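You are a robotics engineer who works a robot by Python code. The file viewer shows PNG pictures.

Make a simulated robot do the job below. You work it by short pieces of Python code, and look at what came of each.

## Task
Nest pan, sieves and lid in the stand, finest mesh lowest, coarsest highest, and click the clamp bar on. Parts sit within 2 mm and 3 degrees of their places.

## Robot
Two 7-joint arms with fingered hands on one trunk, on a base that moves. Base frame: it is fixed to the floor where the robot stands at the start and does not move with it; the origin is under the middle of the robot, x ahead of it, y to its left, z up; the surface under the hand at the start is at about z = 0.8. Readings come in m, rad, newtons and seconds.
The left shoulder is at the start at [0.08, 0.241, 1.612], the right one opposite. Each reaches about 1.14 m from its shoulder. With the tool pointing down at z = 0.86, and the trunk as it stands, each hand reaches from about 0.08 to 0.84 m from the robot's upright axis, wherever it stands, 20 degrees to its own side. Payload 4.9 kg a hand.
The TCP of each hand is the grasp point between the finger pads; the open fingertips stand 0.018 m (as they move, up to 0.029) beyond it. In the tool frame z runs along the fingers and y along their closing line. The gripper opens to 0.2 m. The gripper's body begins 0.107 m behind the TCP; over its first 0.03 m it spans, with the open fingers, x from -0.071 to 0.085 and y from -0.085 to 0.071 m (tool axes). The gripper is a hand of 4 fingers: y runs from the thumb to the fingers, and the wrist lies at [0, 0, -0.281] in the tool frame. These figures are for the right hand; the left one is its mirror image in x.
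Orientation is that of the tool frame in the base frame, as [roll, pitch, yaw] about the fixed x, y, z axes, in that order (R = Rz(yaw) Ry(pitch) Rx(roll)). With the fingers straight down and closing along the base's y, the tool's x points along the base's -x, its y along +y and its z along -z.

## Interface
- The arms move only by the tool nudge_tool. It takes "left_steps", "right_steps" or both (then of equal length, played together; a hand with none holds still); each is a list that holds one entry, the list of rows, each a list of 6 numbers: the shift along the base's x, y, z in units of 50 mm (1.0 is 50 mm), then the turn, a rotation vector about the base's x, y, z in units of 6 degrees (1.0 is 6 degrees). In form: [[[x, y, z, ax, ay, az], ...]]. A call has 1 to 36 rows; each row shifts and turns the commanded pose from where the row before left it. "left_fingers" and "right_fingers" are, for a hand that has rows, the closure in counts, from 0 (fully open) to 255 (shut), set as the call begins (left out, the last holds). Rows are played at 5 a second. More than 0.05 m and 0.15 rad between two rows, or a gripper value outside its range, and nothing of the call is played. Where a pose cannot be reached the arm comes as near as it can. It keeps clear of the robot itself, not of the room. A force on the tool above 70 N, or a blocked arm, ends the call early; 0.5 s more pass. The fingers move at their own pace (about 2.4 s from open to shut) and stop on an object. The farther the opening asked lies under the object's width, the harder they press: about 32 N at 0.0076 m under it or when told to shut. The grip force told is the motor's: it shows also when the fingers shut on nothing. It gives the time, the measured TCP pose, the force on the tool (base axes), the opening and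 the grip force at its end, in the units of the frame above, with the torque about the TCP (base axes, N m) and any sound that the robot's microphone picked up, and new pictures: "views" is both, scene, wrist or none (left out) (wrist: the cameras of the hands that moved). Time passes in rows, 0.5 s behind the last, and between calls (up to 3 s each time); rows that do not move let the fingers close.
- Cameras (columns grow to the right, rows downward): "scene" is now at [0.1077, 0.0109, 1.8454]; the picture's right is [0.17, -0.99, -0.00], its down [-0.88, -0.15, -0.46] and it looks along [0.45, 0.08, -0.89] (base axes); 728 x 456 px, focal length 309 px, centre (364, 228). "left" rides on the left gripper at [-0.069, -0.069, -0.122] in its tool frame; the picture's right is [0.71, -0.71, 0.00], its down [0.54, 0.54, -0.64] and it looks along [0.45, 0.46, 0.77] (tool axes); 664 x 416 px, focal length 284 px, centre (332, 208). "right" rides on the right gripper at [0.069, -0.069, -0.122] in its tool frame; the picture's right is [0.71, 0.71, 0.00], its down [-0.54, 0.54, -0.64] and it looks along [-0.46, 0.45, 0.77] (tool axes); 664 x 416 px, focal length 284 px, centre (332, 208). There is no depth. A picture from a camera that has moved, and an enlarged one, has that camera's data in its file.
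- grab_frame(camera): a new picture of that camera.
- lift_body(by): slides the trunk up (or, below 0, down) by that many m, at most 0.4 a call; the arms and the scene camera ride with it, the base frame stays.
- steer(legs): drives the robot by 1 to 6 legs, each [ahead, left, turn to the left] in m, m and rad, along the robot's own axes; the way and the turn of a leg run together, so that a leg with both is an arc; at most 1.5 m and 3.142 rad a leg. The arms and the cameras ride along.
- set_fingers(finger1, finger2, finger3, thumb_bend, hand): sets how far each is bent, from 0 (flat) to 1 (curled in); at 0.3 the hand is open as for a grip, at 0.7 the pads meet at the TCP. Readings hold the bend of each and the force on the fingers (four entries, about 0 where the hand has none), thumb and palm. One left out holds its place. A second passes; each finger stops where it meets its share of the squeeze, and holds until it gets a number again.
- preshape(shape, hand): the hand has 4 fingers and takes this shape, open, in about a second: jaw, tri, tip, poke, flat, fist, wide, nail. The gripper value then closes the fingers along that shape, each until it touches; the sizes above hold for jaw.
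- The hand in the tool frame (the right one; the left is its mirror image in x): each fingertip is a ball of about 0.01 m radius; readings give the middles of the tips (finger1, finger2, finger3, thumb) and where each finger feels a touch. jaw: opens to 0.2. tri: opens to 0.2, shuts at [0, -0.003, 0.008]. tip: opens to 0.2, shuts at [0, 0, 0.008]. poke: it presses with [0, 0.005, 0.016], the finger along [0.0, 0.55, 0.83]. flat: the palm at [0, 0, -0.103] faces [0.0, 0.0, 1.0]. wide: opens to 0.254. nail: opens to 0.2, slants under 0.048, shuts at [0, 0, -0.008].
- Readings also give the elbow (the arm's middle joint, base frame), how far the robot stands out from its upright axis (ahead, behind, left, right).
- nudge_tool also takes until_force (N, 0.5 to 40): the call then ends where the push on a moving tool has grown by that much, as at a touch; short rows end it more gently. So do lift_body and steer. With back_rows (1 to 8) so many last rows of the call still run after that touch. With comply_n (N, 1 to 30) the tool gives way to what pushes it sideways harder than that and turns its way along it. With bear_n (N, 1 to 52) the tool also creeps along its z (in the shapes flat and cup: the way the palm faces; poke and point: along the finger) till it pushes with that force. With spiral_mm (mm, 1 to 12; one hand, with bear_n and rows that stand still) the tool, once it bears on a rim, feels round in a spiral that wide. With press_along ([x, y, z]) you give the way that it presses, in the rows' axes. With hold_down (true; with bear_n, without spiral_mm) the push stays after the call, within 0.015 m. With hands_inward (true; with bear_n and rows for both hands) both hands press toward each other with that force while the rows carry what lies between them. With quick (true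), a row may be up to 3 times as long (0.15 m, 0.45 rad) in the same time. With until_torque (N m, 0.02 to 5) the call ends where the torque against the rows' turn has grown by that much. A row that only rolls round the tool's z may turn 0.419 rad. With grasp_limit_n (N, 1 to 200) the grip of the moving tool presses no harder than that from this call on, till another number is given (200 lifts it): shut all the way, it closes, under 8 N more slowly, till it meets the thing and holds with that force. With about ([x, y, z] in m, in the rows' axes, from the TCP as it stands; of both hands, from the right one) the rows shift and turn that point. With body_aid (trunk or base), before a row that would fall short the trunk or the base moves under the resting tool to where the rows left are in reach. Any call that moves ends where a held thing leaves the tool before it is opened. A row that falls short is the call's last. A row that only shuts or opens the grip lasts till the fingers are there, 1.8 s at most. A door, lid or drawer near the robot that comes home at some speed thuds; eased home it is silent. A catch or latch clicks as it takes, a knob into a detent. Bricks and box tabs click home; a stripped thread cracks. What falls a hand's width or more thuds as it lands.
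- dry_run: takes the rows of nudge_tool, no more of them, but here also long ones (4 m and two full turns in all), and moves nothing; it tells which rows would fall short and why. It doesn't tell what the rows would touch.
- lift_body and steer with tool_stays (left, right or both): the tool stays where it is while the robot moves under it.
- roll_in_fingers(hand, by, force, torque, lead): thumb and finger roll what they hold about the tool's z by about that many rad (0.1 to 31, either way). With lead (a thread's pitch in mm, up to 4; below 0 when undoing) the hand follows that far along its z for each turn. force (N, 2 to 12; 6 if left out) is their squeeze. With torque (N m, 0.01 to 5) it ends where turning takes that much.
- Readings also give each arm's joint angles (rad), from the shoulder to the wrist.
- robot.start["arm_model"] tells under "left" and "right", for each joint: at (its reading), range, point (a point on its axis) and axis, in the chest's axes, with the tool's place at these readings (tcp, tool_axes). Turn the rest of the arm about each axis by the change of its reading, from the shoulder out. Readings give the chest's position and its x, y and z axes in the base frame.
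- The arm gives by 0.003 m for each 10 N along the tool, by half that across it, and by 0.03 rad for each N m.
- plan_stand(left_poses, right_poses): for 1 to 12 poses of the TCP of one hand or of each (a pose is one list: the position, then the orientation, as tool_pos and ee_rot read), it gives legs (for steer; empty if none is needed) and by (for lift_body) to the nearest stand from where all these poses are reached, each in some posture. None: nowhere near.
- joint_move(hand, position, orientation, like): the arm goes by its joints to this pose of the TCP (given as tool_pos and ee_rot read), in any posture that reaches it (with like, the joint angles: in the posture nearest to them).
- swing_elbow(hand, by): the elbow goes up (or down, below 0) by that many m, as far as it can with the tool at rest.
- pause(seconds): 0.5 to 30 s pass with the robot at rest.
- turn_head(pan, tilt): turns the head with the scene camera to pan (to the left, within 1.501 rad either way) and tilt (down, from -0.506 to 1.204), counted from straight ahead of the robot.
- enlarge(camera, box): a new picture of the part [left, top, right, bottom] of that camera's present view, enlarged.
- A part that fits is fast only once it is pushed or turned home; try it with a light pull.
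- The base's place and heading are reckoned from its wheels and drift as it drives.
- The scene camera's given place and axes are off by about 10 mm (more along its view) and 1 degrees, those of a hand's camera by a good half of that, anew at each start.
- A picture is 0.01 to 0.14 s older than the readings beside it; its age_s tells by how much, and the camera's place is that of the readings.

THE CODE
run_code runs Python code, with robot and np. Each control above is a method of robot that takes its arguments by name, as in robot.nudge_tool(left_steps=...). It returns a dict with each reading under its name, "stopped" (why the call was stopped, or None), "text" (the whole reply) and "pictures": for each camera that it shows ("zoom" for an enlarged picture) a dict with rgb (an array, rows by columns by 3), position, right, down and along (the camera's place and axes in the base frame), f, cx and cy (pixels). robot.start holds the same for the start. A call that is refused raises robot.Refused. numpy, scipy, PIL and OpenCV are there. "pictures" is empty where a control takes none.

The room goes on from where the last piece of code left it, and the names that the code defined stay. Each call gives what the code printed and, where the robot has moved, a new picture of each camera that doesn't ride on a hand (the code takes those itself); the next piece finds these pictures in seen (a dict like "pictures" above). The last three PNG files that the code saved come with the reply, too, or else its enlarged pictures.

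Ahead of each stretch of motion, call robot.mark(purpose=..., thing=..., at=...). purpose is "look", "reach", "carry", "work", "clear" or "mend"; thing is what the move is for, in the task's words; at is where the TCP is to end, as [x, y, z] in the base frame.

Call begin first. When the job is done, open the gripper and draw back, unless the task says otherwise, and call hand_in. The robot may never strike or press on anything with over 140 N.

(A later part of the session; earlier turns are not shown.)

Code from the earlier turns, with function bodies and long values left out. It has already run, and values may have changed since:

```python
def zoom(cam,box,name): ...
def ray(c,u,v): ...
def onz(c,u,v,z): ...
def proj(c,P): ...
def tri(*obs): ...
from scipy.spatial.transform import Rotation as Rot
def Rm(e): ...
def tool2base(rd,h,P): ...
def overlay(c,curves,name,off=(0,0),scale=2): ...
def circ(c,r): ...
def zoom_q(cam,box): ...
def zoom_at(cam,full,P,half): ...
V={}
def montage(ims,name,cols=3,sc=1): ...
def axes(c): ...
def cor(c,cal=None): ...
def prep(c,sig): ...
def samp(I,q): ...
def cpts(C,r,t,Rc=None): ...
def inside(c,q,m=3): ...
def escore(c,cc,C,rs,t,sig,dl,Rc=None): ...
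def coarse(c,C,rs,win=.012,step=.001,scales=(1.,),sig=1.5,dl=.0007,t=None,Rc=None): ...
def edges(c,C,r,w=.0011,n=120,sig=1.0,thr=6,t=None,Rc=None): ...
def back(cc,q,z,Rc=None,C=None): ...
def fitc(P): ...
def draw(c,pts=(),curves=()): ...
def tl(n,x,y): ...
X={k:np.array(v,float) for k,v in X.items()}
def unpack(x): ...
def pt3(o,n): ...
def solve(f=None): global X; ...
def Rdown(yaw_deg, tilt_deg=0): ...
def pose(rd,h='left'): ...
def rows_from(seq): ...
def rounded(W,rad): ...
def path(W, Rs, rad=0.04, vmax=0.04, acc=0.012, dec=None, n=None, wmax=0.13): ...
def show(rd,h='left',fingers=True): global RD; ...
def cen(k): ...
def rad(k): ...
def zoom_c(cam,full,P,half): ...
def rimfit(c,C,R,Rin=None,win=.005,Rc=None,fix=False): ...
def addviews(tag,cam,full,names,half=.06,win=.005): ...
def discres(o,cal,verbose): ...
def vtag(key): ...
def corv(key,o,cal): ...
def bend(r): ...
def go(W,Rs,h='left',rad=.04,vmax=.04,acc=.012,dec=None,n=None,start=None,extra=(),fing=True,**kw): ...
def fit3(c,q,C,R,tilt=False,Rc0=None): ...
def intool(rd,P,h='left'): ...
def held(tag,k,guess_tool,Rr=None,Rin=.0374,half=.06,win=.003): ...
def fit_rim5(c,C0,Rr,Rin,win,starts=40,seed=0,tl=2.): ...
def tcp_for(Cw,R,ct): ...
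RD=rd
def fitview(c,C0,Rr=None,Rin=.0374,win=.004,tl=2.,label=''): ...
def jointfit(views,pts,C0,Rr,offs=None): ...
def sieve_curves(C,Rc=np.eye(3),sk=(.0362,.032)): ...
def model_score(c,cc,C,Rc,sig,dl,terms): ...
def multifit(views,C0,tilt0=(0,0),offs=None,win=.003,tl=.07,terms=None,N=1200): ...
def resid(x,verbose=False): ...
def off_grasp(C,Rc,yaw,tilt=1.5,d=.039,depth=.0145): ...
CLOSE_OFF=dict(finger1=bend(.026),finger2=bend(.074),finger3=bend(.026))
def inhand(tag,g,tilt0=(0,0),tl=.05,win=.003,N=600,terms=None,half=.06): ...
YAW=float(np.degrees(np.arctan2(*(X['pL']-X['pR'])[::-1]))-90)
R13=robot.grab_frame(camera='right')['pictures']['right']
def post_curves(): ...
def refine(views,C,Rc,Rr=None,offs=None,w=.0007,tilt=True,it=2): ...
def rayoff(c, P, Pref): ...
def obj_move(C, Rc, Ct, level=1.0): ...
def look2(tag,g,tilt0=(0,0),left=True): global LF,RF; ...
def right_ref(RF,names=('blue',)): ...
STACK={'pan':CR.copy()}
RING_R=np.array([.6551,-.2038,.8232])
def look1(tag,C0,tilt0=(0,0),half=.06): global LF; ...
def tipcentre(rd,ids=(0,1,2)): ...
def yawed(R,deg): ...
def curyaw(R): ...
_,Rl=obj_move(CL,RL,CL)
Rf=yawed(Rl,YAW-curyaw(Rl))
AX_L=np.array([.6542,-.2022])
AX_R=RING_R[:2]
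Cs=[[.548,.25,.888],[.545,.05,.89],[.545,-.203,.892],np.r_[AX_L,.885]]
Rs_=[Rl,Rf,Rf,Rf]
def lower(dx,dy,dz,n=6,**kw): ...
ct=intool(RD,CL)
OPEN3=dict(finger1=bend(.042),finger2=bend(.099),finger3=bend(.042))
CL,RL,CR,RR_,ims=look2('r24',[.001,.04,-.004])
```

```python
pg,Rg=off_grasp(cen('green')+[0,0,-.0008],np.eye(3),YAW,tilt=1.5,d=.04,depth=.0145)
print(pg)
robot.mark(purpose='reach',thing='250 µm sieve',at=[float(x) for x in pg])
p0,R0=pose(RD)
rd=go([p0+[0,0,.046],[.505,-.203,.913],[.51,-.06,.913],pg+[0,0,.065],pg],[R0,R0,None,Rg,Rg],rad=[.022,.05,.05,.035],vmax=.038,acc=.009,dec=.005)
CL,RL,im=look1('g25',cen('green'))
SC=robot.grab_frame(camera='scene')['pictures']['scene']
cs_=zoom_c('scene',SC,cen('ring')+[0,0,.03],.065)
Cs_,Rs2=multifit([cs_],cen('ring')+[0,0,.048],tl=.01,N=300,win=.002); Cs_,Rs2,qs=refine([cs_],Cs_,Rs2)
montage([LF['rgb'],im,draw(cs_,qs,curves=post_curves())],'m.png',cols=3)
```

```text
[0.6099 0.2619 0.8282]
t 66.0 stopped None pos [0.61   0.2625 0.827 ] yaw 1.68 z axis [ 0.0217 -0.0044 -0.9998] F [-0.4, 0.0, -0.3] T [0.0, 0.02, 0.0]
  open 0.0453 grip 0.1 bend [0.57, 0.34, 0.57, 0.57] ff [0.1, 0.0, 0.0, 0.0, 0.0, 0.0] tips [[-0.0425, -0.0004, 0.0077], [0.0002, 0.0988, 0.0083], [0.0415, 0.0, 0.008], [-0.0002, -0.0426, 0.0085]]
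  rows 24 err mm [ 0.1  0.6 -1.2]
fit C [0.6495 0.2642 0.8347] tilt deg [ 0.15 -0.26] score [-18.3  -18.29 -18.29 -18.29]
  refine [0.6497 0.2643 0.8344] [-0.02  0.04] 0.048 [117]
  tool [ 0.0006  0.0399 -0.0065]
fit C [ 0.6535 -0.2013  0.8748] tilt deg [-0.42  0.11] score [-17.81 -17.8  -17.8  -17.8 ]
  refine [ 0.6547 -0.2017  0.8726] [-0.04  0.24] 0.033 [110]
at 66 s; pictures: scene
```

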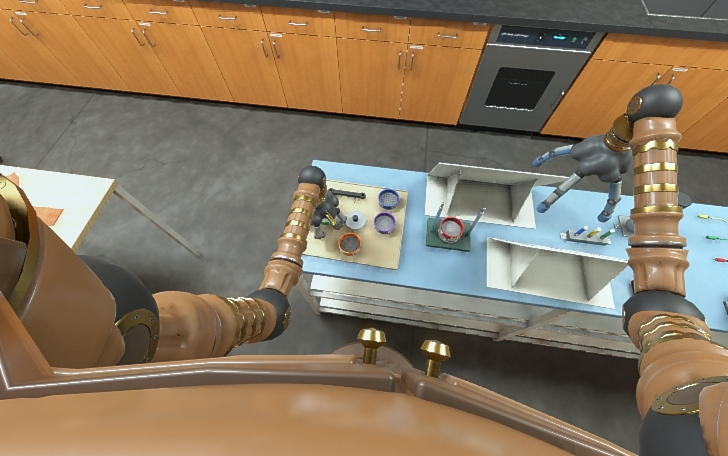

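```python
rd=show(robot.set_fingers(hand='left',**CLOSE_OFF))
rd=show(robot.pause(seconds=1.0))
tc=tipcentre(rd);print(tc)
p,R=pose(RD)
CL,RL,im=look1('g26',p+R@np.array([tc[0]-.0005,tc[1]+.001,-.0065]))
montage([im,draw(cs_,qs,curves=post_curves())],'m.png',cols=2)
```

```text
t 67.3 stopped None pos [0.6099 0.2625 0.8269] yaw 1.68 z axis [ 0.0217 -0.0044 -0.9998] F [0.1, -0.3, -1.6] T [0.01, 0.03, 0.03]
  open 0.0344 grip 4.5 bend [0.63, 0.39, 0.62, 0.57] ff [2.4, 3.1, 2.6, 0.1, 0.0, 0.0] tips [[-0.0269, -0.0009, 0.0076], [0.0009, 0.0867, 0.011], [0.0287, -0.001, 0.009], [-0.0002, -0.0426, 0.0085]]
  > left_mean force: [0.16, 0.01, 0.36]
  > left_touch: [[-0.0235, 0.0046, 0.0082], [0.002, 0.0792, 0.01], [0.0245, 0.0042, 0.0091], -]
  > right_mean force: [-0.01, 0.06, 0.02]
t 68.3 stopped None pos [0.61   0.2625 0.827 ] yaw 1.57 z axis [ 0.0227 -0.0054 -0.9997] F [-0.4, 0.9, -0.7] T [0.0, 0.01, 0.0]
  open 0.0344 grip 6.9 bend [0.64, 0.39, 0.63, 0.57] ff [4.4, 4.7, 4.5, 0.0, 0.0, 0.0] tips [[-0.0263, -0.0009, 0.0071], [0.0011, 0.0881, 0.0093], [0.0275, -0.0013, 0.0082], [-0.0002, -0.0426, 0.0085]]
  > left_mean force: [0.07, 0.09, -0.18]
  > left_touch: [[-0.0227, 0.006, 0.0077], [0.0021, 0.0799, 0.0085], [0.0226, 0.0053, 0.009], -]
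  > right_mean force: [0.05, -0.09, -0.19]
[0.0009 0.0394 0.0487]
fit C [0.6485 0.2637 0.836 ] tilt deg [-0.22 -0.78] score [-17.78 -17.78 -17.78 -17.78]
  refine [0.6486 0.2638 0.8357] [-0.41 -0.55] 0.036 [118]
  tool [ 0.0002  0.0388 -0.0078]
at 68 s; pictures: scene, m.png
```

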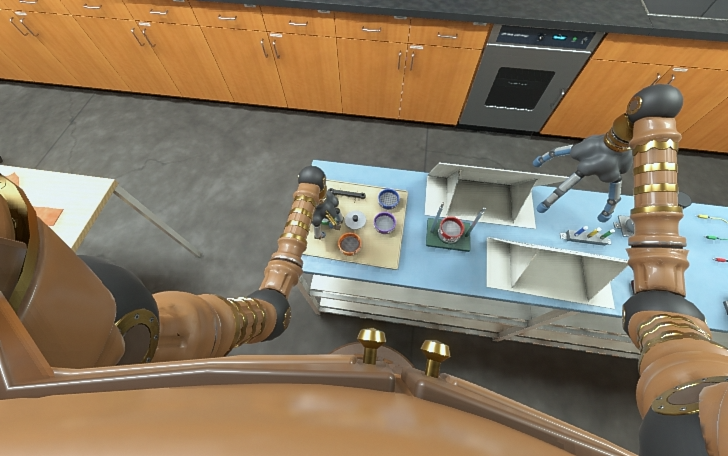

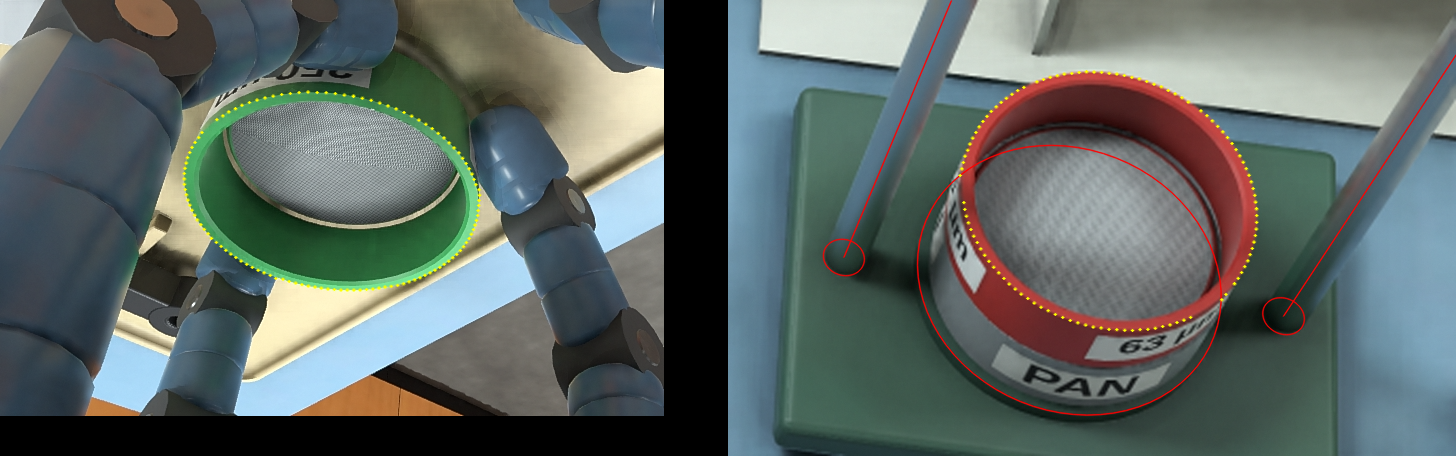

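```python
def carry_off(CL,RL,zseat,via,level=.6):
    ct=intool(RD,CL); R0=pose(RD)[1]; _,Rl=obj_move(CL,RL,CL,level)
    Rf=yawed(Rl,YAW-curyaw(Rl))
    zc=max(zseat+.02,.892)
    Cs=[np.r_[CL[:2],.892]]+[np.r_[v,zc] for v in via]+[[.545,-.203,zc],np.r_[AX_L,zseat+.0125]]
    Rs_=[R0]+[None]*len(via)+[Rf,Rf]
    rd=go([tcp_for(c_,Rf if R_ is None else R_,ct) for c_,R_ in zip(Cs,Rs_)],Rs_,rad=[.025]+[.05]*len(via)+[.055],vmax=.033,acc=.006,dec=.003)
    return ct
robot.mark(purpose='carry',thing='250 µm sieve',at=[.615,-.203,.888])
ct=carry_off(CL,RL,.8956,[[.555,-.06]])
CL,RL,CR,RR_,ims=look2('g27',ct)
print('vs red (right cam)',(CR-STACK['red'])*1e3,'vs ring',(CR[:2]-AX_R)*1e3, 'cam',RF['position']-R13['position'])
montage(ims,'m.png',cols=2)
```

```text
t 74.1 stopped None pos [ 0.6169 -0.2017  0.9017] yaw 1.72 z axis [ 0.0164  0.0065 -0.9998] F [0.4, -0.1, -0.5] T [0.01, -0.02, 0.03]
  open 0.0344 grip 6.6 bend [0.64, 0.39, 0.63, 0.57] ff [4.3, 4.8, 4.3, 0.0, 0.1, 0.0] tips [[-0.0263, -0.0009, 0.0071], [0.0011, 0.0881, 0.0093], [0.0267, -0.0003, 0.0084], [-0.0002, -0.0426, 0.0085]]
  > left_touch: [[-0.023, 0.0056, 0.0078], [0.0018, 0.0797, 0.0088], [0.0226, 0.0061, 0.0092], -]
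  rows 27 err mm [1.4 1.9 2.1]
fit C [ 0.6552 -0.2019  0.9096] tilt deg [ 0.3  -0.62] score [-18.8 -18.8 -18.8 -18.8]
  refine [ 0.6554 -0.2018  0.9093] [ 0.14 -0.37] 0.031 [119]
  tool [-0.0012  0.0386 -0.007 ]
fit C [ 0.6561 -0.2047  0.9102] tilt deg [ 0.79 -0.07] score [-18.76 -18.76 -18.76 -18.76]
  refine [ 0.6559 -0.2042  0.9097] [ 0.41 -0.21] 0.043 [102]
vs red (right cam) [ 0.2737 -1.0722 38.0586] vs ring [ 0.8487 -0.369 ] cam [-0.0001  0.0001  0.0001]
at 74 s; pictures: scene, m.png
```

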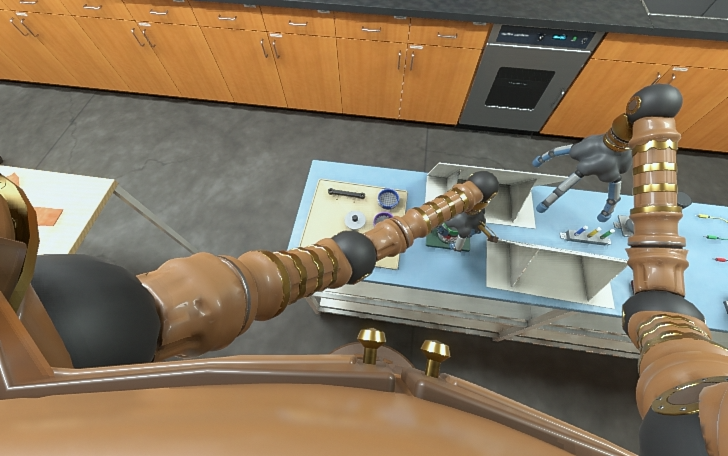

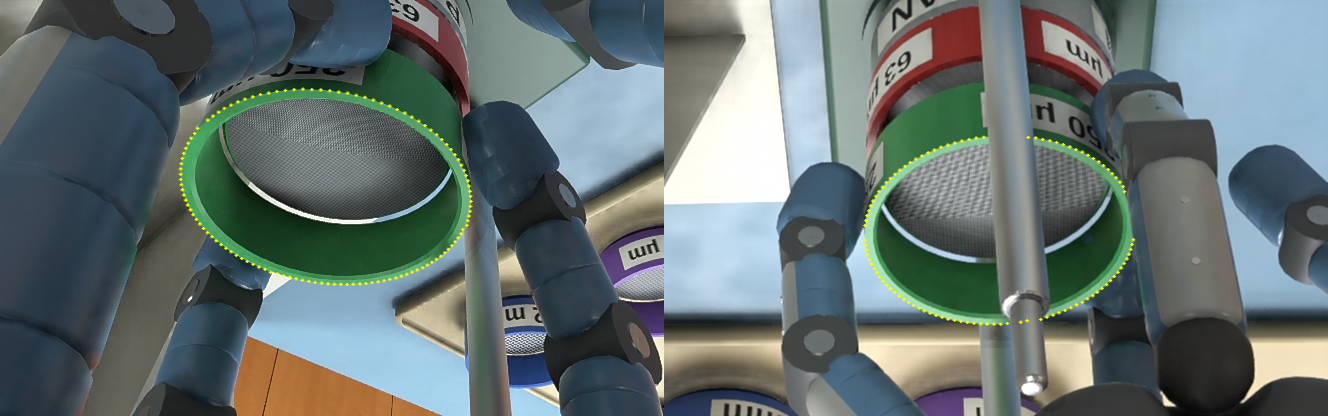

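```python
ct=intool(RD,CL)
rd=lower(-.0009,.0008,-.0142)
CL,RL,CR,RR_,ims=look2('g28',ct)
print('vs red (right cam)',(CR-STACK['red'])*1e3,'vs ring',(CR[:2]-AX_R)*1e3)
montage(ims,'m.png',cols=2)
```

```text
t 75.5 stopped None pos [ 0.6157 -0.2029  0.8863] yaw 1.78 z axis [ 0.0154  0.0065 -0.9999] F [0.1, 1.5, 0.0] T [0.0, -0.01, -0.03]
  open 0.0343 grip 6.8 bend [0.64, 0.39, 0.63, 0.57] ff [4.3, 4.8, 4.5, 0.0, 0.0, 0.0] tips [[-0.0263, -0.0009, 0.0071], [0.0011, 0.0881, 0.0093], [0.0267, -0.0003, 0.0084], [-0.0002, -0.0426, 0.0085]]
  > left_touch: [[-0.0213, 0.0063, 0.0089], [0.0019, 0.0808, 0.0094], [0.0228, 0.0058, 0.0095], -]
fit C [ 0.6545 -0.2039  0.8962] tilt deg [ 0.38 -0.49] score [-15.78 -15.78 -15.78 -15.78]
  refine [ 0.6547 -0.2038  0.8959] [ 0.24 -0.29] 0.044 [119]
  tool [-0.0021  0.0391 -0.009 ]
fit C [ 0.6553 -0.2045  0.896 ] tilt deg [ 0.81 -0.08] score [-15.7 -15.7 -15.7 -15.7]
  refine [ 0.6552 -0.2044  0.8958] [ 0.34 -0.2 ] 0.035 [106]
vs red (right cam) [-0.449  -1.2689 24.2163] vs ring [ 0.126  -0.5658]
at 75 s; pictures: scene, m.png
```

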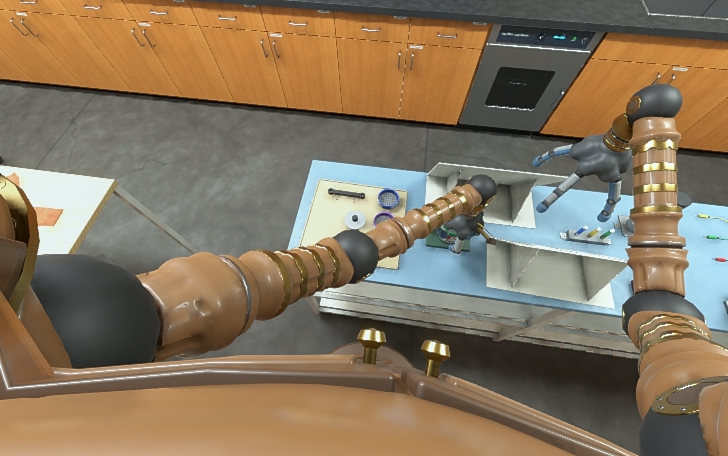

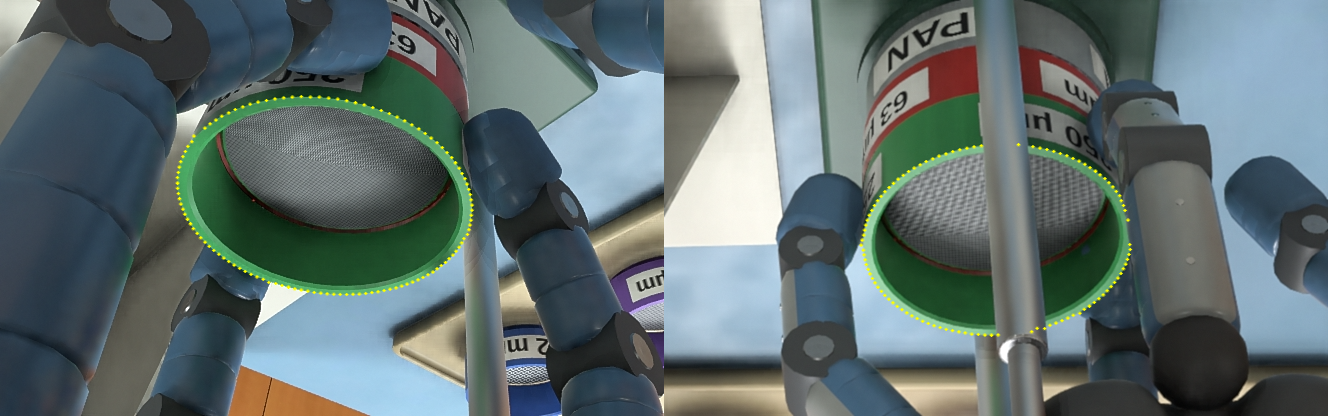

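```python
robot.mark(purpose='clear',thing='250 µm sieve',at=[.52,-.2,.935])
rd=show(robot.nudge_tool(left_steps=[[[0]*6]*3],grasp_limit_n=5))
rd=show(robot.set_fingers(hand='left',**OPEN3))
CL,RL,CR,RR_,ims=look2('g29',[-.002,.039,-.009])
print('vs red (right cam)',(CR-STACK['red'])*1e3,'vs ring',(CR[:2]-AX_R)*1e3)
STACK['green']=CR.copy()
montage(ims,'m.png',cols=2)
```

```text
t 76.2 stopped None pos [ 0.6158 -0.203   0.8865] yaw 1.73 z axis [ 0.0174  0.0055 -0.9998] F [-0.5, -0.3, 0.3] T [-0.03, -0.01, 0.0]
  open 0.0356 grip 2.9 bend [0.62, 0.39, 0.63, 0.57] ff [1.4, 2.7, 1.5, 0.0, 0.1, 0.1] tips [[-0.0291, -0.0012, 0.0084], [0.0011, 0.0881, 0.0093], [0.0272, -0.0015, 0.0082], [-0.0002, -0.0426, 0.0085]]
  > left_mean force: [0.05, -0.06, 0.23]
  > left_touch: [[-0.0249, 0.0055, 0.0087], [0.0016, 0.0806, 0.0089], [0.0221, 0.0059, 0.0074], -]
  > right_mean force: [-0.01, -0.18, 0.16]
t 77.5 stopped None pos [ 0.6159 -0.203   0.8865] yaw 1.73 z axis [ 0.0174  0.0055 -0.9998] F [-0.8, -0.1, 0.6] T [0.0, 0.02, 0.01]
  open 0.0392 grip 0.0 bend [0.6, 0.35, 0.61, 0.57] ff [0.0, 0.0, 0.1, 0.1, 0.1, 0.0] tips [[-0.0337, 0.0003, 0.0078], [0.0, 0.0978, 0.0079], [0.0315, 0.0002, 0.0079], [-0.0002, -0.0426, 0.0085]]
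  > left_mean force: [0.27, 0.19, 0.17]
  > right_mean force: [0.32, -0.08, -0.07]
fit C [ 0.6546 -0.2041  0.8963] tilt deg [-0.   -0.22] score [-16.16 -16.16 -16.16 -16.16]
  refine [ 0.6548 -0.2041  0.896 ] [-0.13  0.01] 0.035 [118]
  tool [-0.0022  0.039  -0.0089]
fit C [ 0.6554 -0.2048  0.8956] tilt deg [0.43 0.04] score [-15.84 -15.84 -15.84 -15.84]
  refine [ 0.6553 -0.2044  0.8952] [0.04 0.07] 0.04 [106]
vs red (right cam) [-0.4126 -1.3493 23.552 ] vs ring [ 0.1625 -0.6461]
at 77 s; pictures: scene, m.png
```

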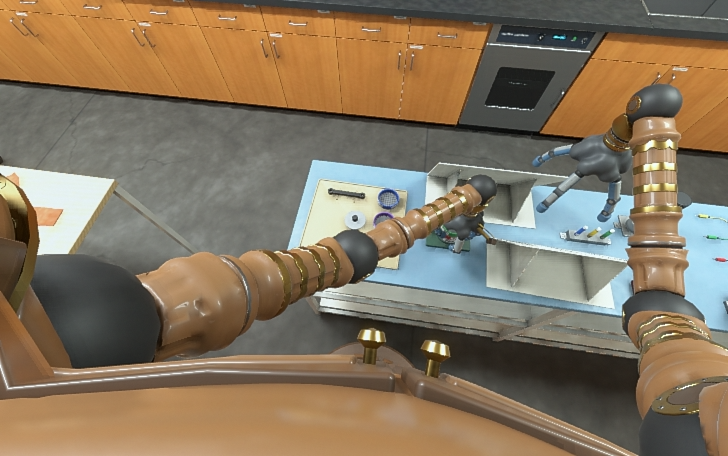

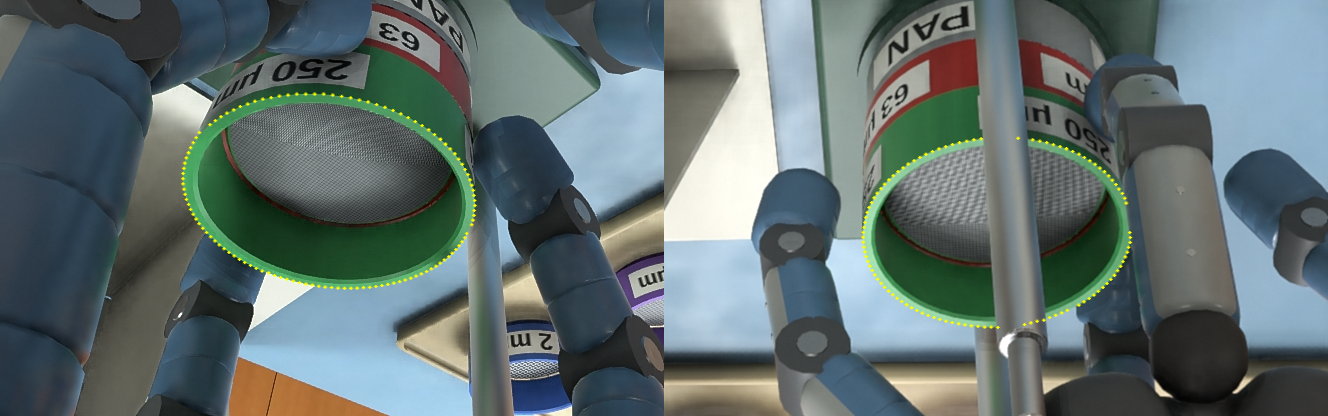

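```python
rd=show(robot.pause(seconds=.5))
T=np.array(rd['left_fingertips'])
if min(-T[0,0],T[2,0])>.039:
    pg,Rg=off_grasp(cen('purple')+[0,0,-.0005],np.eye(3),30,tilt=1.5,d=.04,depth=.014)
    print(pg,[ (pg+Rg@np.array(t_)).round(4) for t_ in ([-.042,0,.008],[0,.1,.008],[.042,0,.008],[0,-.042,.008])])
    robot.mark(purpose='reach',thing='500 µm sieve',at=[float(x) for x in pg])
    p0,R0=pose(RD)
    rd=go([p0+[0,0,.048],[.505,-.203,.936],[.51,-.09,.925],pg+[0,0,.07],pg],[R0,R0,yawed(R0,8),Rg,Rg],rad=[.022,.05,.05,.035],vmax=.036,acc=.009,dec=.005,grasp_limit_n=18)
    CL,RL,im=look1('p30',cen('purple'))
    montage([LF['rgb'],im],'m.png',cols=2)
```

```text
t 78.0 stopped None pos [ 0.6159 -0.203   0.8865] yaw 1.73 z axis [ 0.0174  0.0055 -0.9998] F [-0.1, 0.3, -0.1] T [0.0, -0.02, 0.0]
  open 0.0406 grip 0.1 bend [0.59, 0.34, 0.6, 0.57] ff [0.0, 0.0, 0.0, 0.1, 0.0, 0.0] tips [[-0.0357, 0.0001, 0.0083], [-0.0006, 0.0999, 0.0079], [0.0348, 0.0001, 0.0078], [-0.0002, -0.0426, 0.0085]]
  > left_mean force: [0.25, -0.01, -0.1]
  > right_mean force: [-0.52, 0.15, -0.12]
at 78 s; pictures: scene
```

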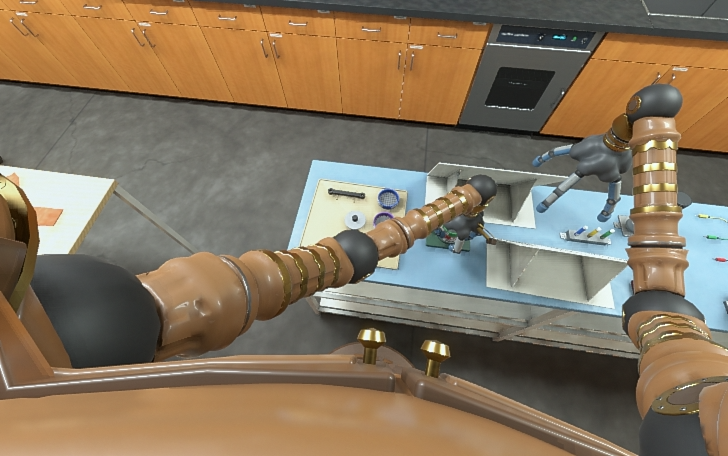

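```python
def go(W,Rs,h='left',rad=.04,vmax=.04,acc=.012,dec=None,n=None,start=None,extra=(),pre=0,fing=True,**kw):
    p0,R0=start if start is not None else pose(RD,h)
    seq=path([p0]+list(W),[R0]+list(Rs),rad=rad,vmax=vmax,acc=acc,dec=dec,n=n)
    rows=[[0.]*6]*pre+rows_from(seq)+[list(map(float,e)) for e in extra]
    rd=robot.nudge_tool(**{h+'_steps':[rows]},**kw)
    show(rd,h,fing); print('  rows',len(rows),'err mm',((pose(rd,h)[0]-W[-1])*1e3).round(1))
    return rd
pg,Rg=off_grasp(cen('purple')+[0,0,-.0005],np.eye(3),30,tilt=1.5,d=.04,depth=.014)
print(pg,[ (pg+Rg@np.array(t_)).round(4) for t_ in ([-.042,0,.008],[0,.1,.008],[.042,0,.008],[0,-.042,.008])])
robot.mark(purpose='reach',thing='500 µm sieve',at=[float(x) for x in pg])
p0,R0=pose(RD)
rd=go([p0+[0,0,.048],[.505,-.203,.936],[.51,-.09,.925],pg+[0,0,.07],pg],[R0,R0,yawed(R0,8),Rg,Rg],rad=[.022,.05,.05,.035],vmax=.036,acc=.009,dec=.005,grasp_limit_n=18,pre=2)
CL,RL,im=look1('p30',cen('purple'))
montage([LF['rgb'],im],'m.png',cols=2)
```

```text
[0.6176 0.0189 0.829 ] [array([ 0.6388, -0.0174,  0.821 ]), array([0.7044, 0.069 , 0.8236]), array([0.5968, 0.0554, 0.821 ]), array([ 0.5814, -0.002 ,  0.8199])]
t 82.6 stopped None pos [0.6186 0.019  0.8304] yaw 30.03 z axis [ 0.026   0.0162 -0.9995] F [0.2, 0.3, -0.7] T [0.01, -0.01, -0.01]
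  open 0.0449 grip 0.0 bend [0.57, 0.34, 0.57, 0.57] ff [0.1, 0.0, 0.1, 0.1, 0.1, 0.1] tips [[-0.042, 0.0003, 0.0085], [-0.0006, 0.0999, 0.0079], [0.0417, 0.0001, 0.0079], [-0.0002, -0.0426, 0.0085]]
  rows 21 err mm [1.  0.1 1.4]
fit C [0.6508 0.0393 0.8357] tilt deg [ 0.22 -0.24] score [-19.59 -19.59 -19.59 -19.59]
  refine [0.651  0.0396 0.8354] [ 0.03 -0.07] 0.043 [119]
  tool [ 0.0016  0.0385 -0.0038]
at 83 s; pictures: scene, m.png
```

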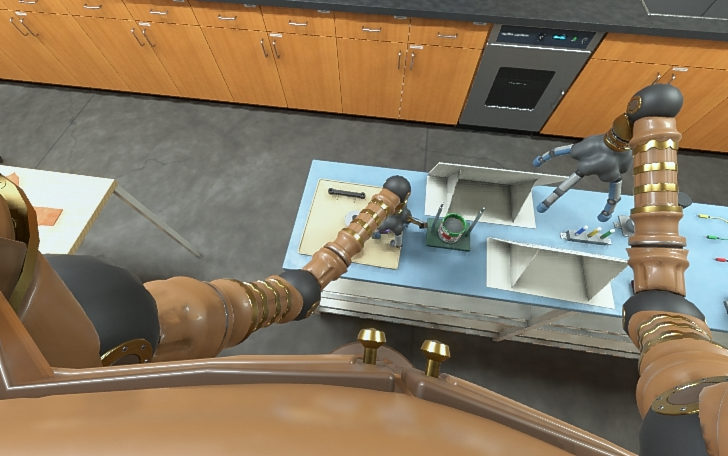

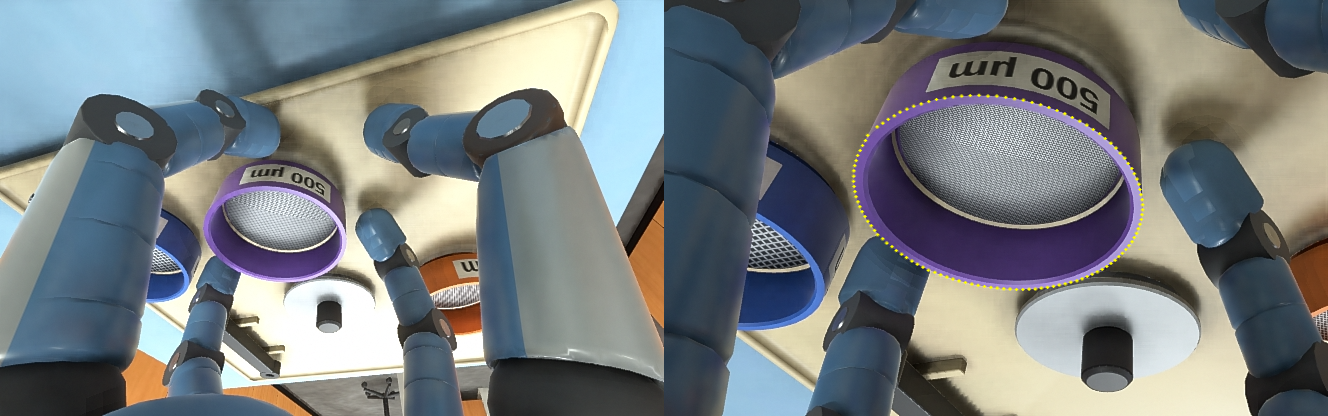

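```python
V['p30_lid']=zoom_c('left',LF,cen('lid')+[0,0,.005],.05)
rd=show(robot.set_fingers(hand='left',**CLOSE_OFF))
rd=show(robot.pause(seconds=1.0))
tc=tipcentre(rd);print(tc)
p,R=pose(RD)
CL,RL,im=look1('p31',p+R@np.array([tc[0]-.0005,tc[1]+.0005,-.005]))
montage([im,V['p30_lid']['rgb']],'m.png',cols=2)
```

```text
t 83.9 stopped None pos [0.6185 0.0192 0.8305] yaw 30.03 z axis [ 0.026   0.0162 -0.9995] F [-0.1, -0.5, -0.2] T [-0.01, 0.01, -0.02]
  open 0.0364 grip 5.7 bend [0.61, 0.4, 0.61, 0.57] ff [3.1, 3.6, 3.8, 0.1, 0.1, 0.1] tips [[-0.0308, -0.0015, 0.0105], [0.0002, 0.0841, 0.01], [0.0316, -0.0008, 0.0102], [-0.0002, -0.0426, 0.0085]]
  > left_mean force: [0.08, 0.32, 0.08]
  > left_touch: [[-0.025, 0.0041, 0.0102], [-0.0014, 0.0769, 0.0097], [0.0265, 0.0055, 0.0107], -]
  > right_mean force: [0.03, -0.03, 0.04]
t 84.9 stopped None pos [0.6186 0.0192 0.8303] yaw 30.03 z axis [ 0.026   0.0162 -0.9995] F [0.4, -0.4, 0.9] T [0.01, 0.01, -0.01]
  open 0.033 grip 5.8 bend [0.64, 0.39, 0.63, 0.57] ff [3.6, 4.8, 4.1, 0.0, 0.0, 0.0] tips [[-0.0249, -0.0023, 0.0078], [-0.0001, 0.0885, 0.0096], [0.0262, 0.0013, 0.008], [-0.0002, -0.0426, 0.0085]]
  > left_mean force: [-0.01, -0.15, 0.05]
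  > left_touch: [[-0.0214, 0.0049, 0.0081], [-0.0009, 0.0797, 0.0085], [0.0213, 0.0068, 0.0086], -]
  > right_mean force: [0.2, 0.05, 0.11]
[-0.0022  0.0403  0.0483]
fit C [0.6521 0.0358 0.8366] tilt deg [0.63 0.58] score [-19.33 -19.33 -19.33 -19.33]
  refine [0.6523 0.0359 0.8363] [0.49 0.83] 0.051 [114]
  tool [-0.0024  0.0377 -0.0049]
at 85 s; pictures: scene, m.png
```

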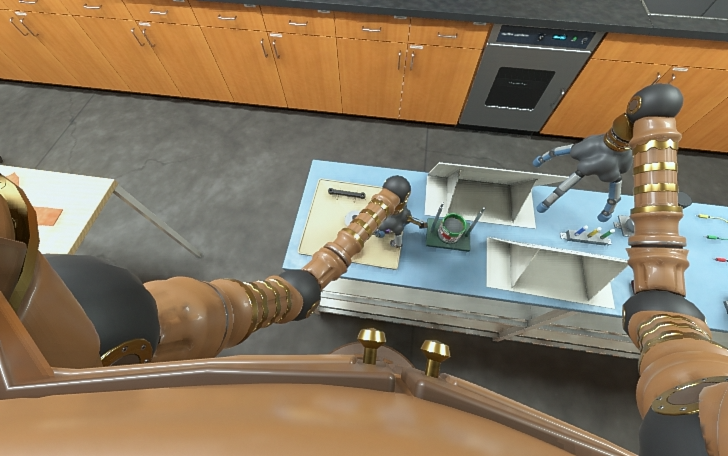

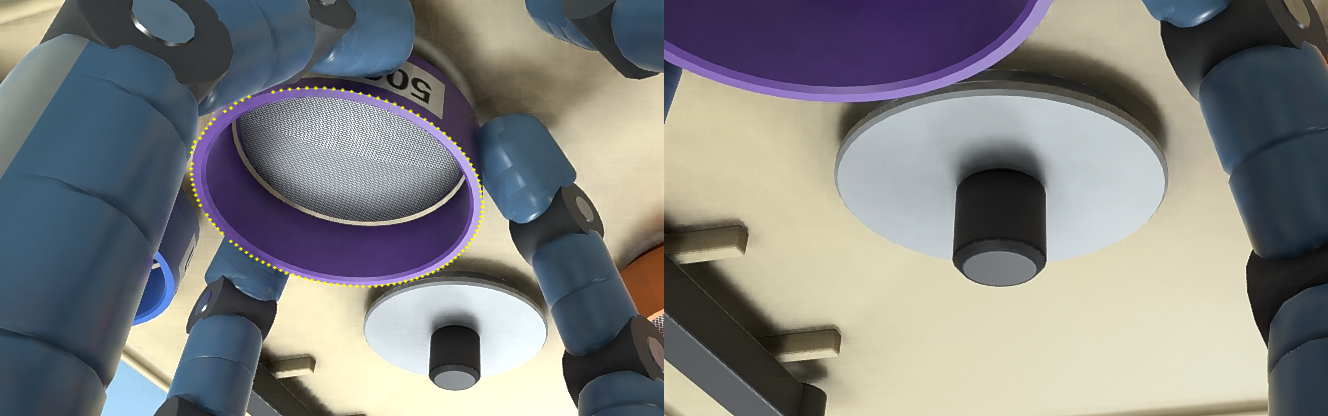

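```python
robot.mark(purpose='carry',thing='500 µm sieve',at=[.616,-.201,.914])
ct=carry_off(CL,RL,.9193,[[.55,-.06]],level=.7)
CL,RL,CR,RR_,ims=look2('p32',ct)
print('vs green (right cam)',(CR-STACK['green'])*1e3,'vs ring',(CR[:2]-AX_R)*1e3, 'cam',RF['position']-R13['position'])
montage(ims,'m.png',cols=2)
```

```text
t 89.3 stopped None pos [ 0.6167 -0.2008  0.9245] yaw 2.15 z axis [ 0.034  -0.0097 -0.9994] F [0.3, 0.1, -0.3] T [0.0, 0.03, -0.02]
  open 0.033 grip 6.5 bend [0.64, 0.39, 0.64, 0.57] ff [3.6, 4.9, 3.8, 0.1, 0.0, 0.1] tips [[-0.0249, -0.0023, 0.0078], [0.0004, 0.0887, 0.0085], [0.0262, 0.0013, 0.008], [-0.0002, -0.0426, 0.0085]]
  > left_touch: [[-0.0215, 0.0049, 0.0077], [-0.0013, 0.0798, 0.0091], [0.0209, 0.007, 0.0084], -]
  rows 21 err mm [ 0.   0.2 -1. ]
fit C [ 0.6555 -0.2021  0.9315] tilt deg [0.1  0.05] score [-17.99 -17.99 -17.99 -17.99]
  refine [ 0.6557 -0.2021  0.9314] [0.01 0.42] 0.041 [116]
  tool [-0.0028  0.0391 -0.0055]
fit C [ 0.6561 -0.2056  0.9326] tilt deg [0.38 0.48] score [-19.35 -19.35 -19.35 -19.35]
  refine [ 0.656  -0.2048  0.9318] [-0.02  0.4 ] 0.056 [109]
vs green (right cam) [ 0.7324 -0.3434 36.6259] vs ring [ 0.8948 -0.9896] cam [0.0001 0.0001 0.0001]
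at 89 s; pictures: scene, m.png
```

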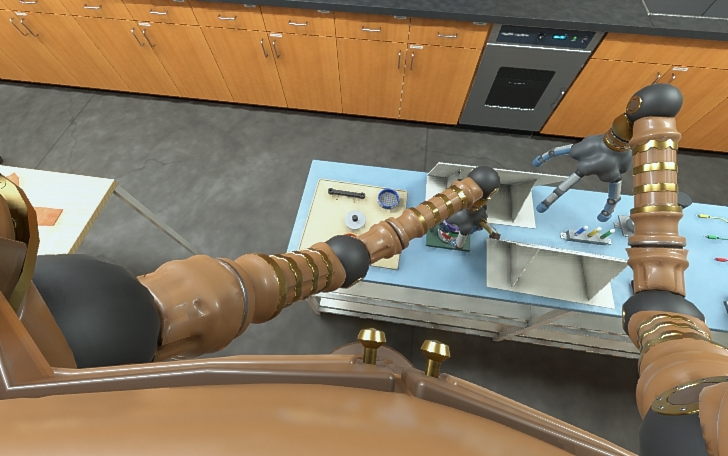

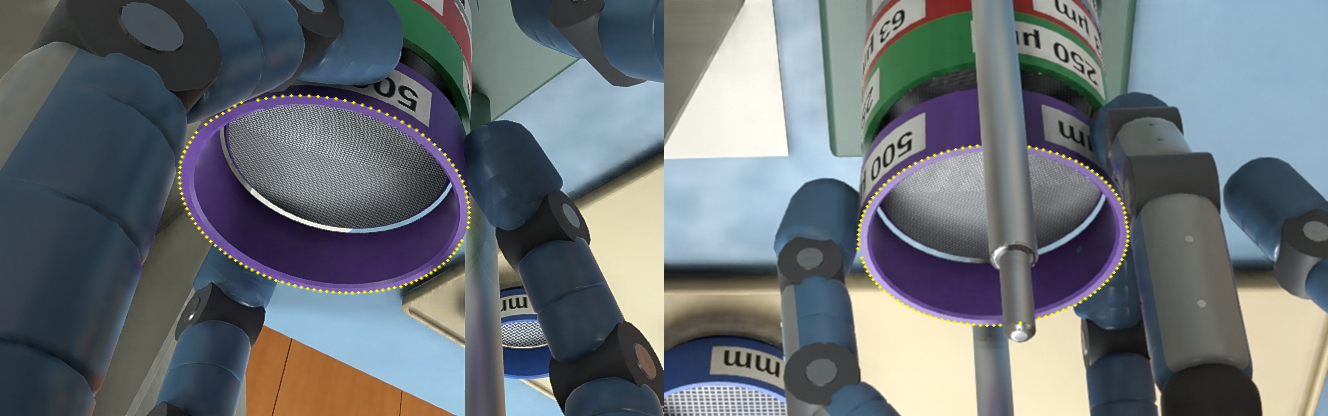

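```python
ct=intool(RD,CL)
rd=lower(-.0006,.0010,-.0126)
CL,RL,CR,RR_,ims=look2('p33',ct)
print('vs green (right cam)',(CR-STACK['green'])*1e3,'vs ring',(CR[:2]-AX_R)*1e3)
montage(ims,'m.png',cols=2)
```

```text
t 90.5 stopped None pos [ 0.6158 -0.2005  0.9126] yaw 2.15 z axis [ 0.034  -0.0097 -0.9994] F [0.3, -0.9, 0.3] T [0.0, 0.0, -0.03]
  open 0.033 grip 6.7 bend [0.64, 0.39, 0.64, 0.57] ff [3.7, 4.9, 3.9, 0.0, 0.0, 0.0] tips [[-0.0249, -0.0023, 0.0078], [0.0004, 0.0887, 0.0085], [0.0262, 0.0013, 0.008], [-0.0002, -0.0426, 0.0085]]
  > left_touch: [[-0.0201, 0.0048, 0.008], [-0.0011, 0.0797, 0.0084], [0.0211, 0.0079, 0.0083], -]
fit C [ 0.6536 -0.2014  0.9182] tilt deg [0.52 1.24] score [-14.21 -14.21 -14.21 -14.21]
  refine [ 0.654  -0.2011  0.9175] [0.85 1.5 ] 0.116 [94]
  tool [-0.0021  0.0383 -0.0036]
fit C [ 0.6553 -0.2059  0.9215] tilt deg [-0.04  0.33] score [-16.67 -16.67 -16.66 -16.66]
  refine [ 0.6551 -0.2044  0.92  ] [0.07 0.32] 0.049 [110]
vs green (right cam) [-0.1839  0.0485 24.8714] vs ring [-0.0214 -0.5976]
at 91 s; pictures: scene, m.png
```

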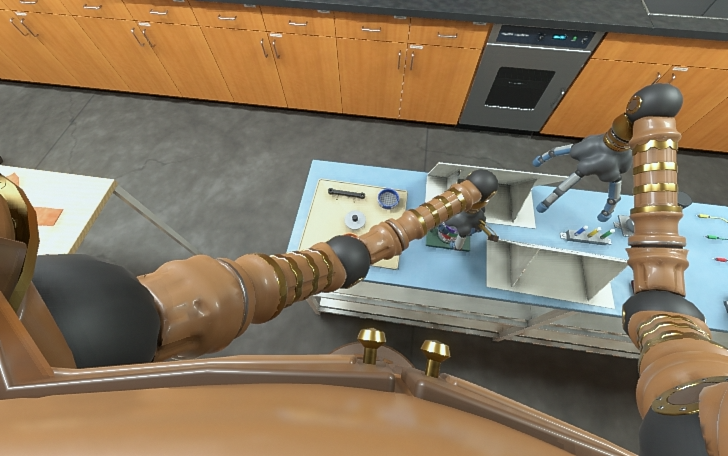

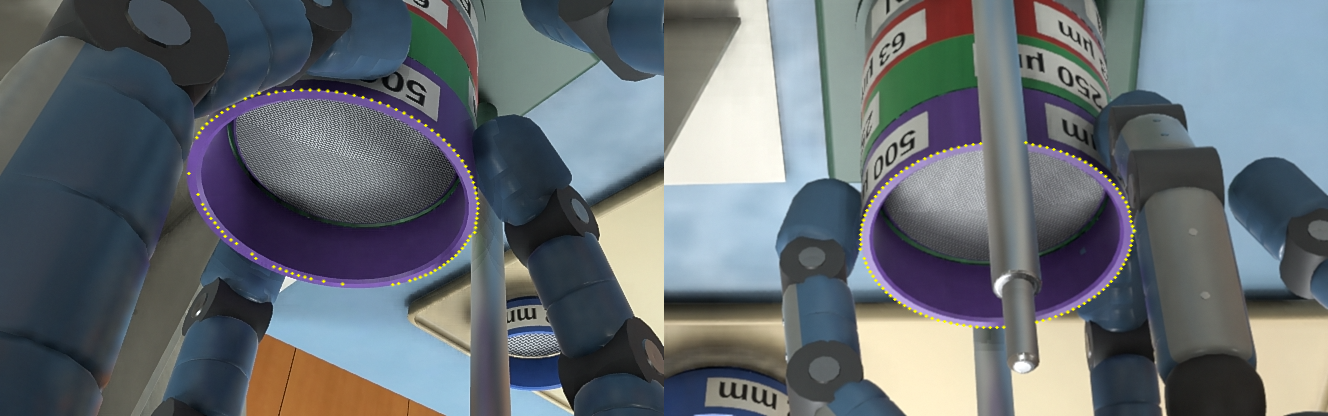

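```python
def release(name,prev,g,dz=0.):
    robot.mark(purpose='clear',thing=name,at=[.52,-.2,float(pose(RD)[0][2]+.048)])
    rd=show(robot.nudge_tool(left_steps=[[[0,0,dz/.05,0,0,0]]+[[0]*6]*2],grasp_limit_n=5))
    rd=show(robot.set_fingers(hand='left',**OPEN3))
    CL,RL,CR,RR_,ims=look2('rel',g)
    print('vs prev (right cam)',(CR-STACK[prev])*1e3,'vs ring',(CR[:2]-AX_R)*1e3)
    montage(ims,'m.png',cols=2)
    return CR
STACK['purple']=release('500 µm sieve','green',[-.002,.039,-.0055],-.0007)
```

```text
t 91.6 stopped None pos [ 0.6157 -0.2005  0.9121] yaw 2.16 z axis [ 0.039  -0.0105 -0.9992] F [0.2, 0.0, -0.1] T [0.01, -0.02, 0.04]
  open 0.0344 grip 2.4 bend [0.63, 0.39, 0.63, 0.57] ff [2.1, 2.4, 0.3, 0.1, 0.0, 0.0] tips [[-0.0283, -0.0003, 0.0082], [0.0004, 0.0887, 0.0085], [0.0276, 0.0001, 0.0079], [-0.0002, -0.0426, 0.0085]]
  > left_mean force: [0.13, -0.31, 0.96]
  > left_touch: [[-0.0227, 0.0056, 0.0081], [-0.0007, 0.0797, 0.0093], [0.0211, 0.0075, 0.0081], -]
  > right_mean force: [-0.12, -0.14, 0.19]
t 92.8 stopped None pos [ 0.6158 -0.2006  0.9122] yaw 2.04 z axis [ 0.037  -0.0107 -0.9993] F [-0.1, 0.0, -0.3] T [-0.02, 0.01, 0.0]
  open 0.0384 grip 0.1 bend [0.61, 0.35, 0.61, 0.57] ff [0.0, 0.0, 0.1, 0.0, 0.2, 0.0] tips [[-0.0324, 0.0009, 0.0084], [-0.0003, 0.0979, 0.0082], [0.033, -0.0005, 0.0081], [-0.0002, -0.0426, 0.0085]]
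  > left_mean force: [-0.14, 0.06, 0.13]
  > right_mean force: [0.24, -0.1, 0.05]
fit C [ 0.654  -0.2029  0.9193] tilt deg [-0.02 -0.3 ] score [-16.09 -16.09 -16.09 -16.09]
  refine [ 0.6541 -0.2029  0.9191] [-0.17 -0.09] 0.039 [119]
  tool [-0.0037  0.0384 -0.0055]
fit C [ 0.656  -0.2057  0.9202] tilt deg [ 0.27 -0.03] score [-15.7 -15.7 -15.7 -15.7]
  refine [ 0.6559 -0.2049  0.9194] [0.01 0.01] 0.046 [103]
vs prev (right cam) [ 0.6123 -0.4691 24.1931] vs ring [ 0.7747 -1.1152]
at 93 s; pictures: scene, m.png
```

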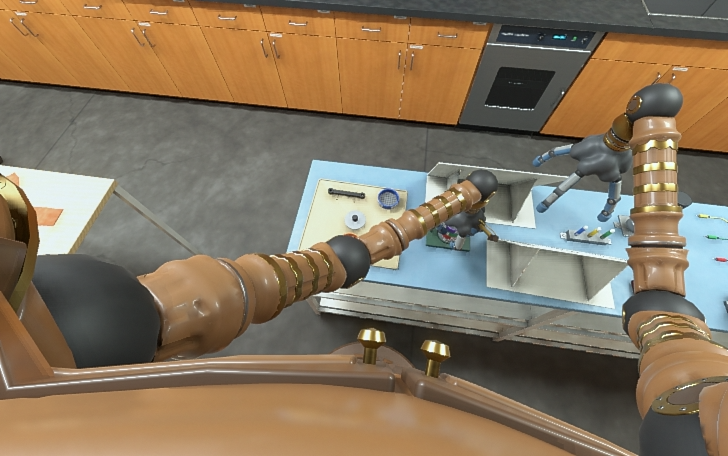

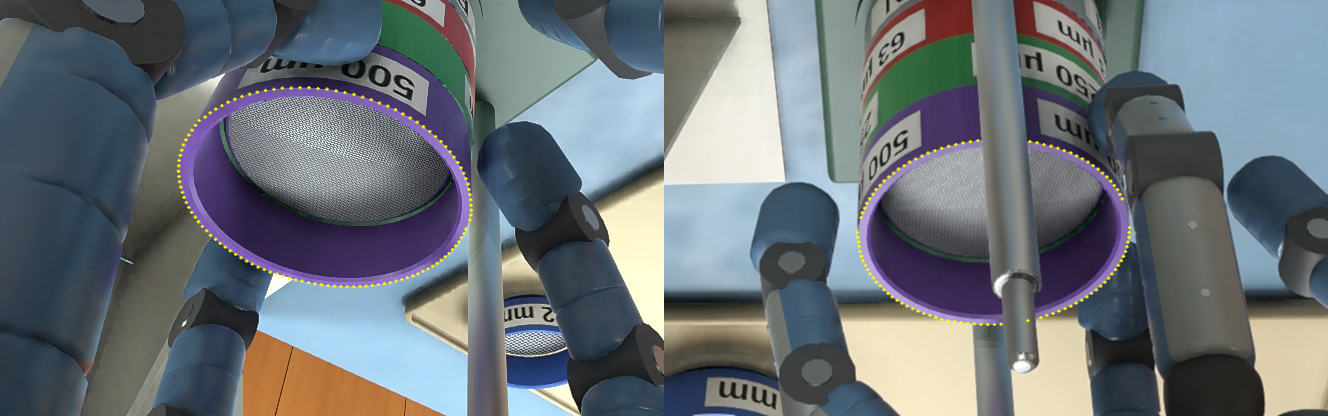

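```python
pg,Rg=off_grasp(cen('orange')+[0,0,-.0003],np.eye(3),-10,tilt=1.0,d=.039,depth=.0132)
print(pg,[ (pg+Rg@np.array(t_)).round(4) for t_ in ([-.042,0,.008],[0,.1,.008],[.042,0,.008],[0,-.042,.008])])
robot.mark(purpose='reach',thing='1 mm sieve',at=[float(x) for x in pg])
p0,R0=pose(RD)
rd=go([p0+[0,0,.048],[.505,-.203,.961],[.503,-.06,.945],pg+[0,0,.07],pg],[R0,R0,None,Rg,Rg],rad=[.022,.05,.05,.035],vmax=.038,acc=.009,dec=.005,grasp_limit_n=18,pre=3)
CL,RL,im=look1('o34',cen('orange'))
def scene_top(z):
    SC=robot.grab_frame(camera='scene')['pictures']['scene']
    c=zoom_c('scene',SC,np.r_[X['ring'],z-.01],.065)
    C,Rc=multifit([c],np.r_[X['ring'],z],tl=.01,N=300,win=.002); C,Rc,qs=refine([c],C,Rc)
    o=cor(c)['position']; Cz=o+(C-o)*(z-o[2])/(C[2]-o[2]); print('  scene: vs axis at known z',(Cz[:2]-X['ring'])*1e3)
    return SC,draw(c,qs,curves=post_curves())
SC,im2=scene_top(.8472+.072)
montage([LF['rgb'],im,im2],'m.png',cols=2)
```

```text
[0.5046 0.1568 0.83  ] [array([0.4974, 0.1155, 0.822 ]), array([0.6032, 0.1395, 0.8238]), array([0.512 , 0.1982, 0.822 ]), array([0.4634, 0.1641, 0.8213])]
t 97.9 stopped None pos [0.5028 0.1589 0.8295] yaw -10.24 z axis [ 0.0143 -0.0087 -0.9999] F [-0.9, -0.2, 0.2] T [-0.01, 0.01, -0.01]
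  open 0.0448 grip 0.2 bend [0.57, 0.34, 0.57, 0.57] ff [0.0, 0.0, 0.1, 0.0, 0.0, 0.1] tips [[-0.0423, -0.0002, 0.0078], [-0.0002, 0.0993, 0.0074], [0.0421, 0.0, 0.008], [-0.0002, -0.0426, 0.0085]]
  rows 24 err mm [-1.8  2.1 -0.5]
fit C [0.5424 0.1502 0.8352] tilt deg [ 0.06 -0.19] score [-18.73 -18.73 -18.73 -18.73]
  refine [0.5428 0.1503 0.8348] [-0.08 -0.05] 0.036 [119]
  tool [-0.0013  0.041  -0.0046]
fit C [ 0.6539 -0.2034  0.9225] tilt deg [-0.31 -0.09] score [-15.94 -15.94 -15.94 -15.94]
  refine [ 0.655  -0.2039  0.9204] [-0.07  0.13] 0.035 [113]
  scene: vs axis at known z [ 1.2683 -1.9128]
at 98 s; pictures: scene, m.png
```

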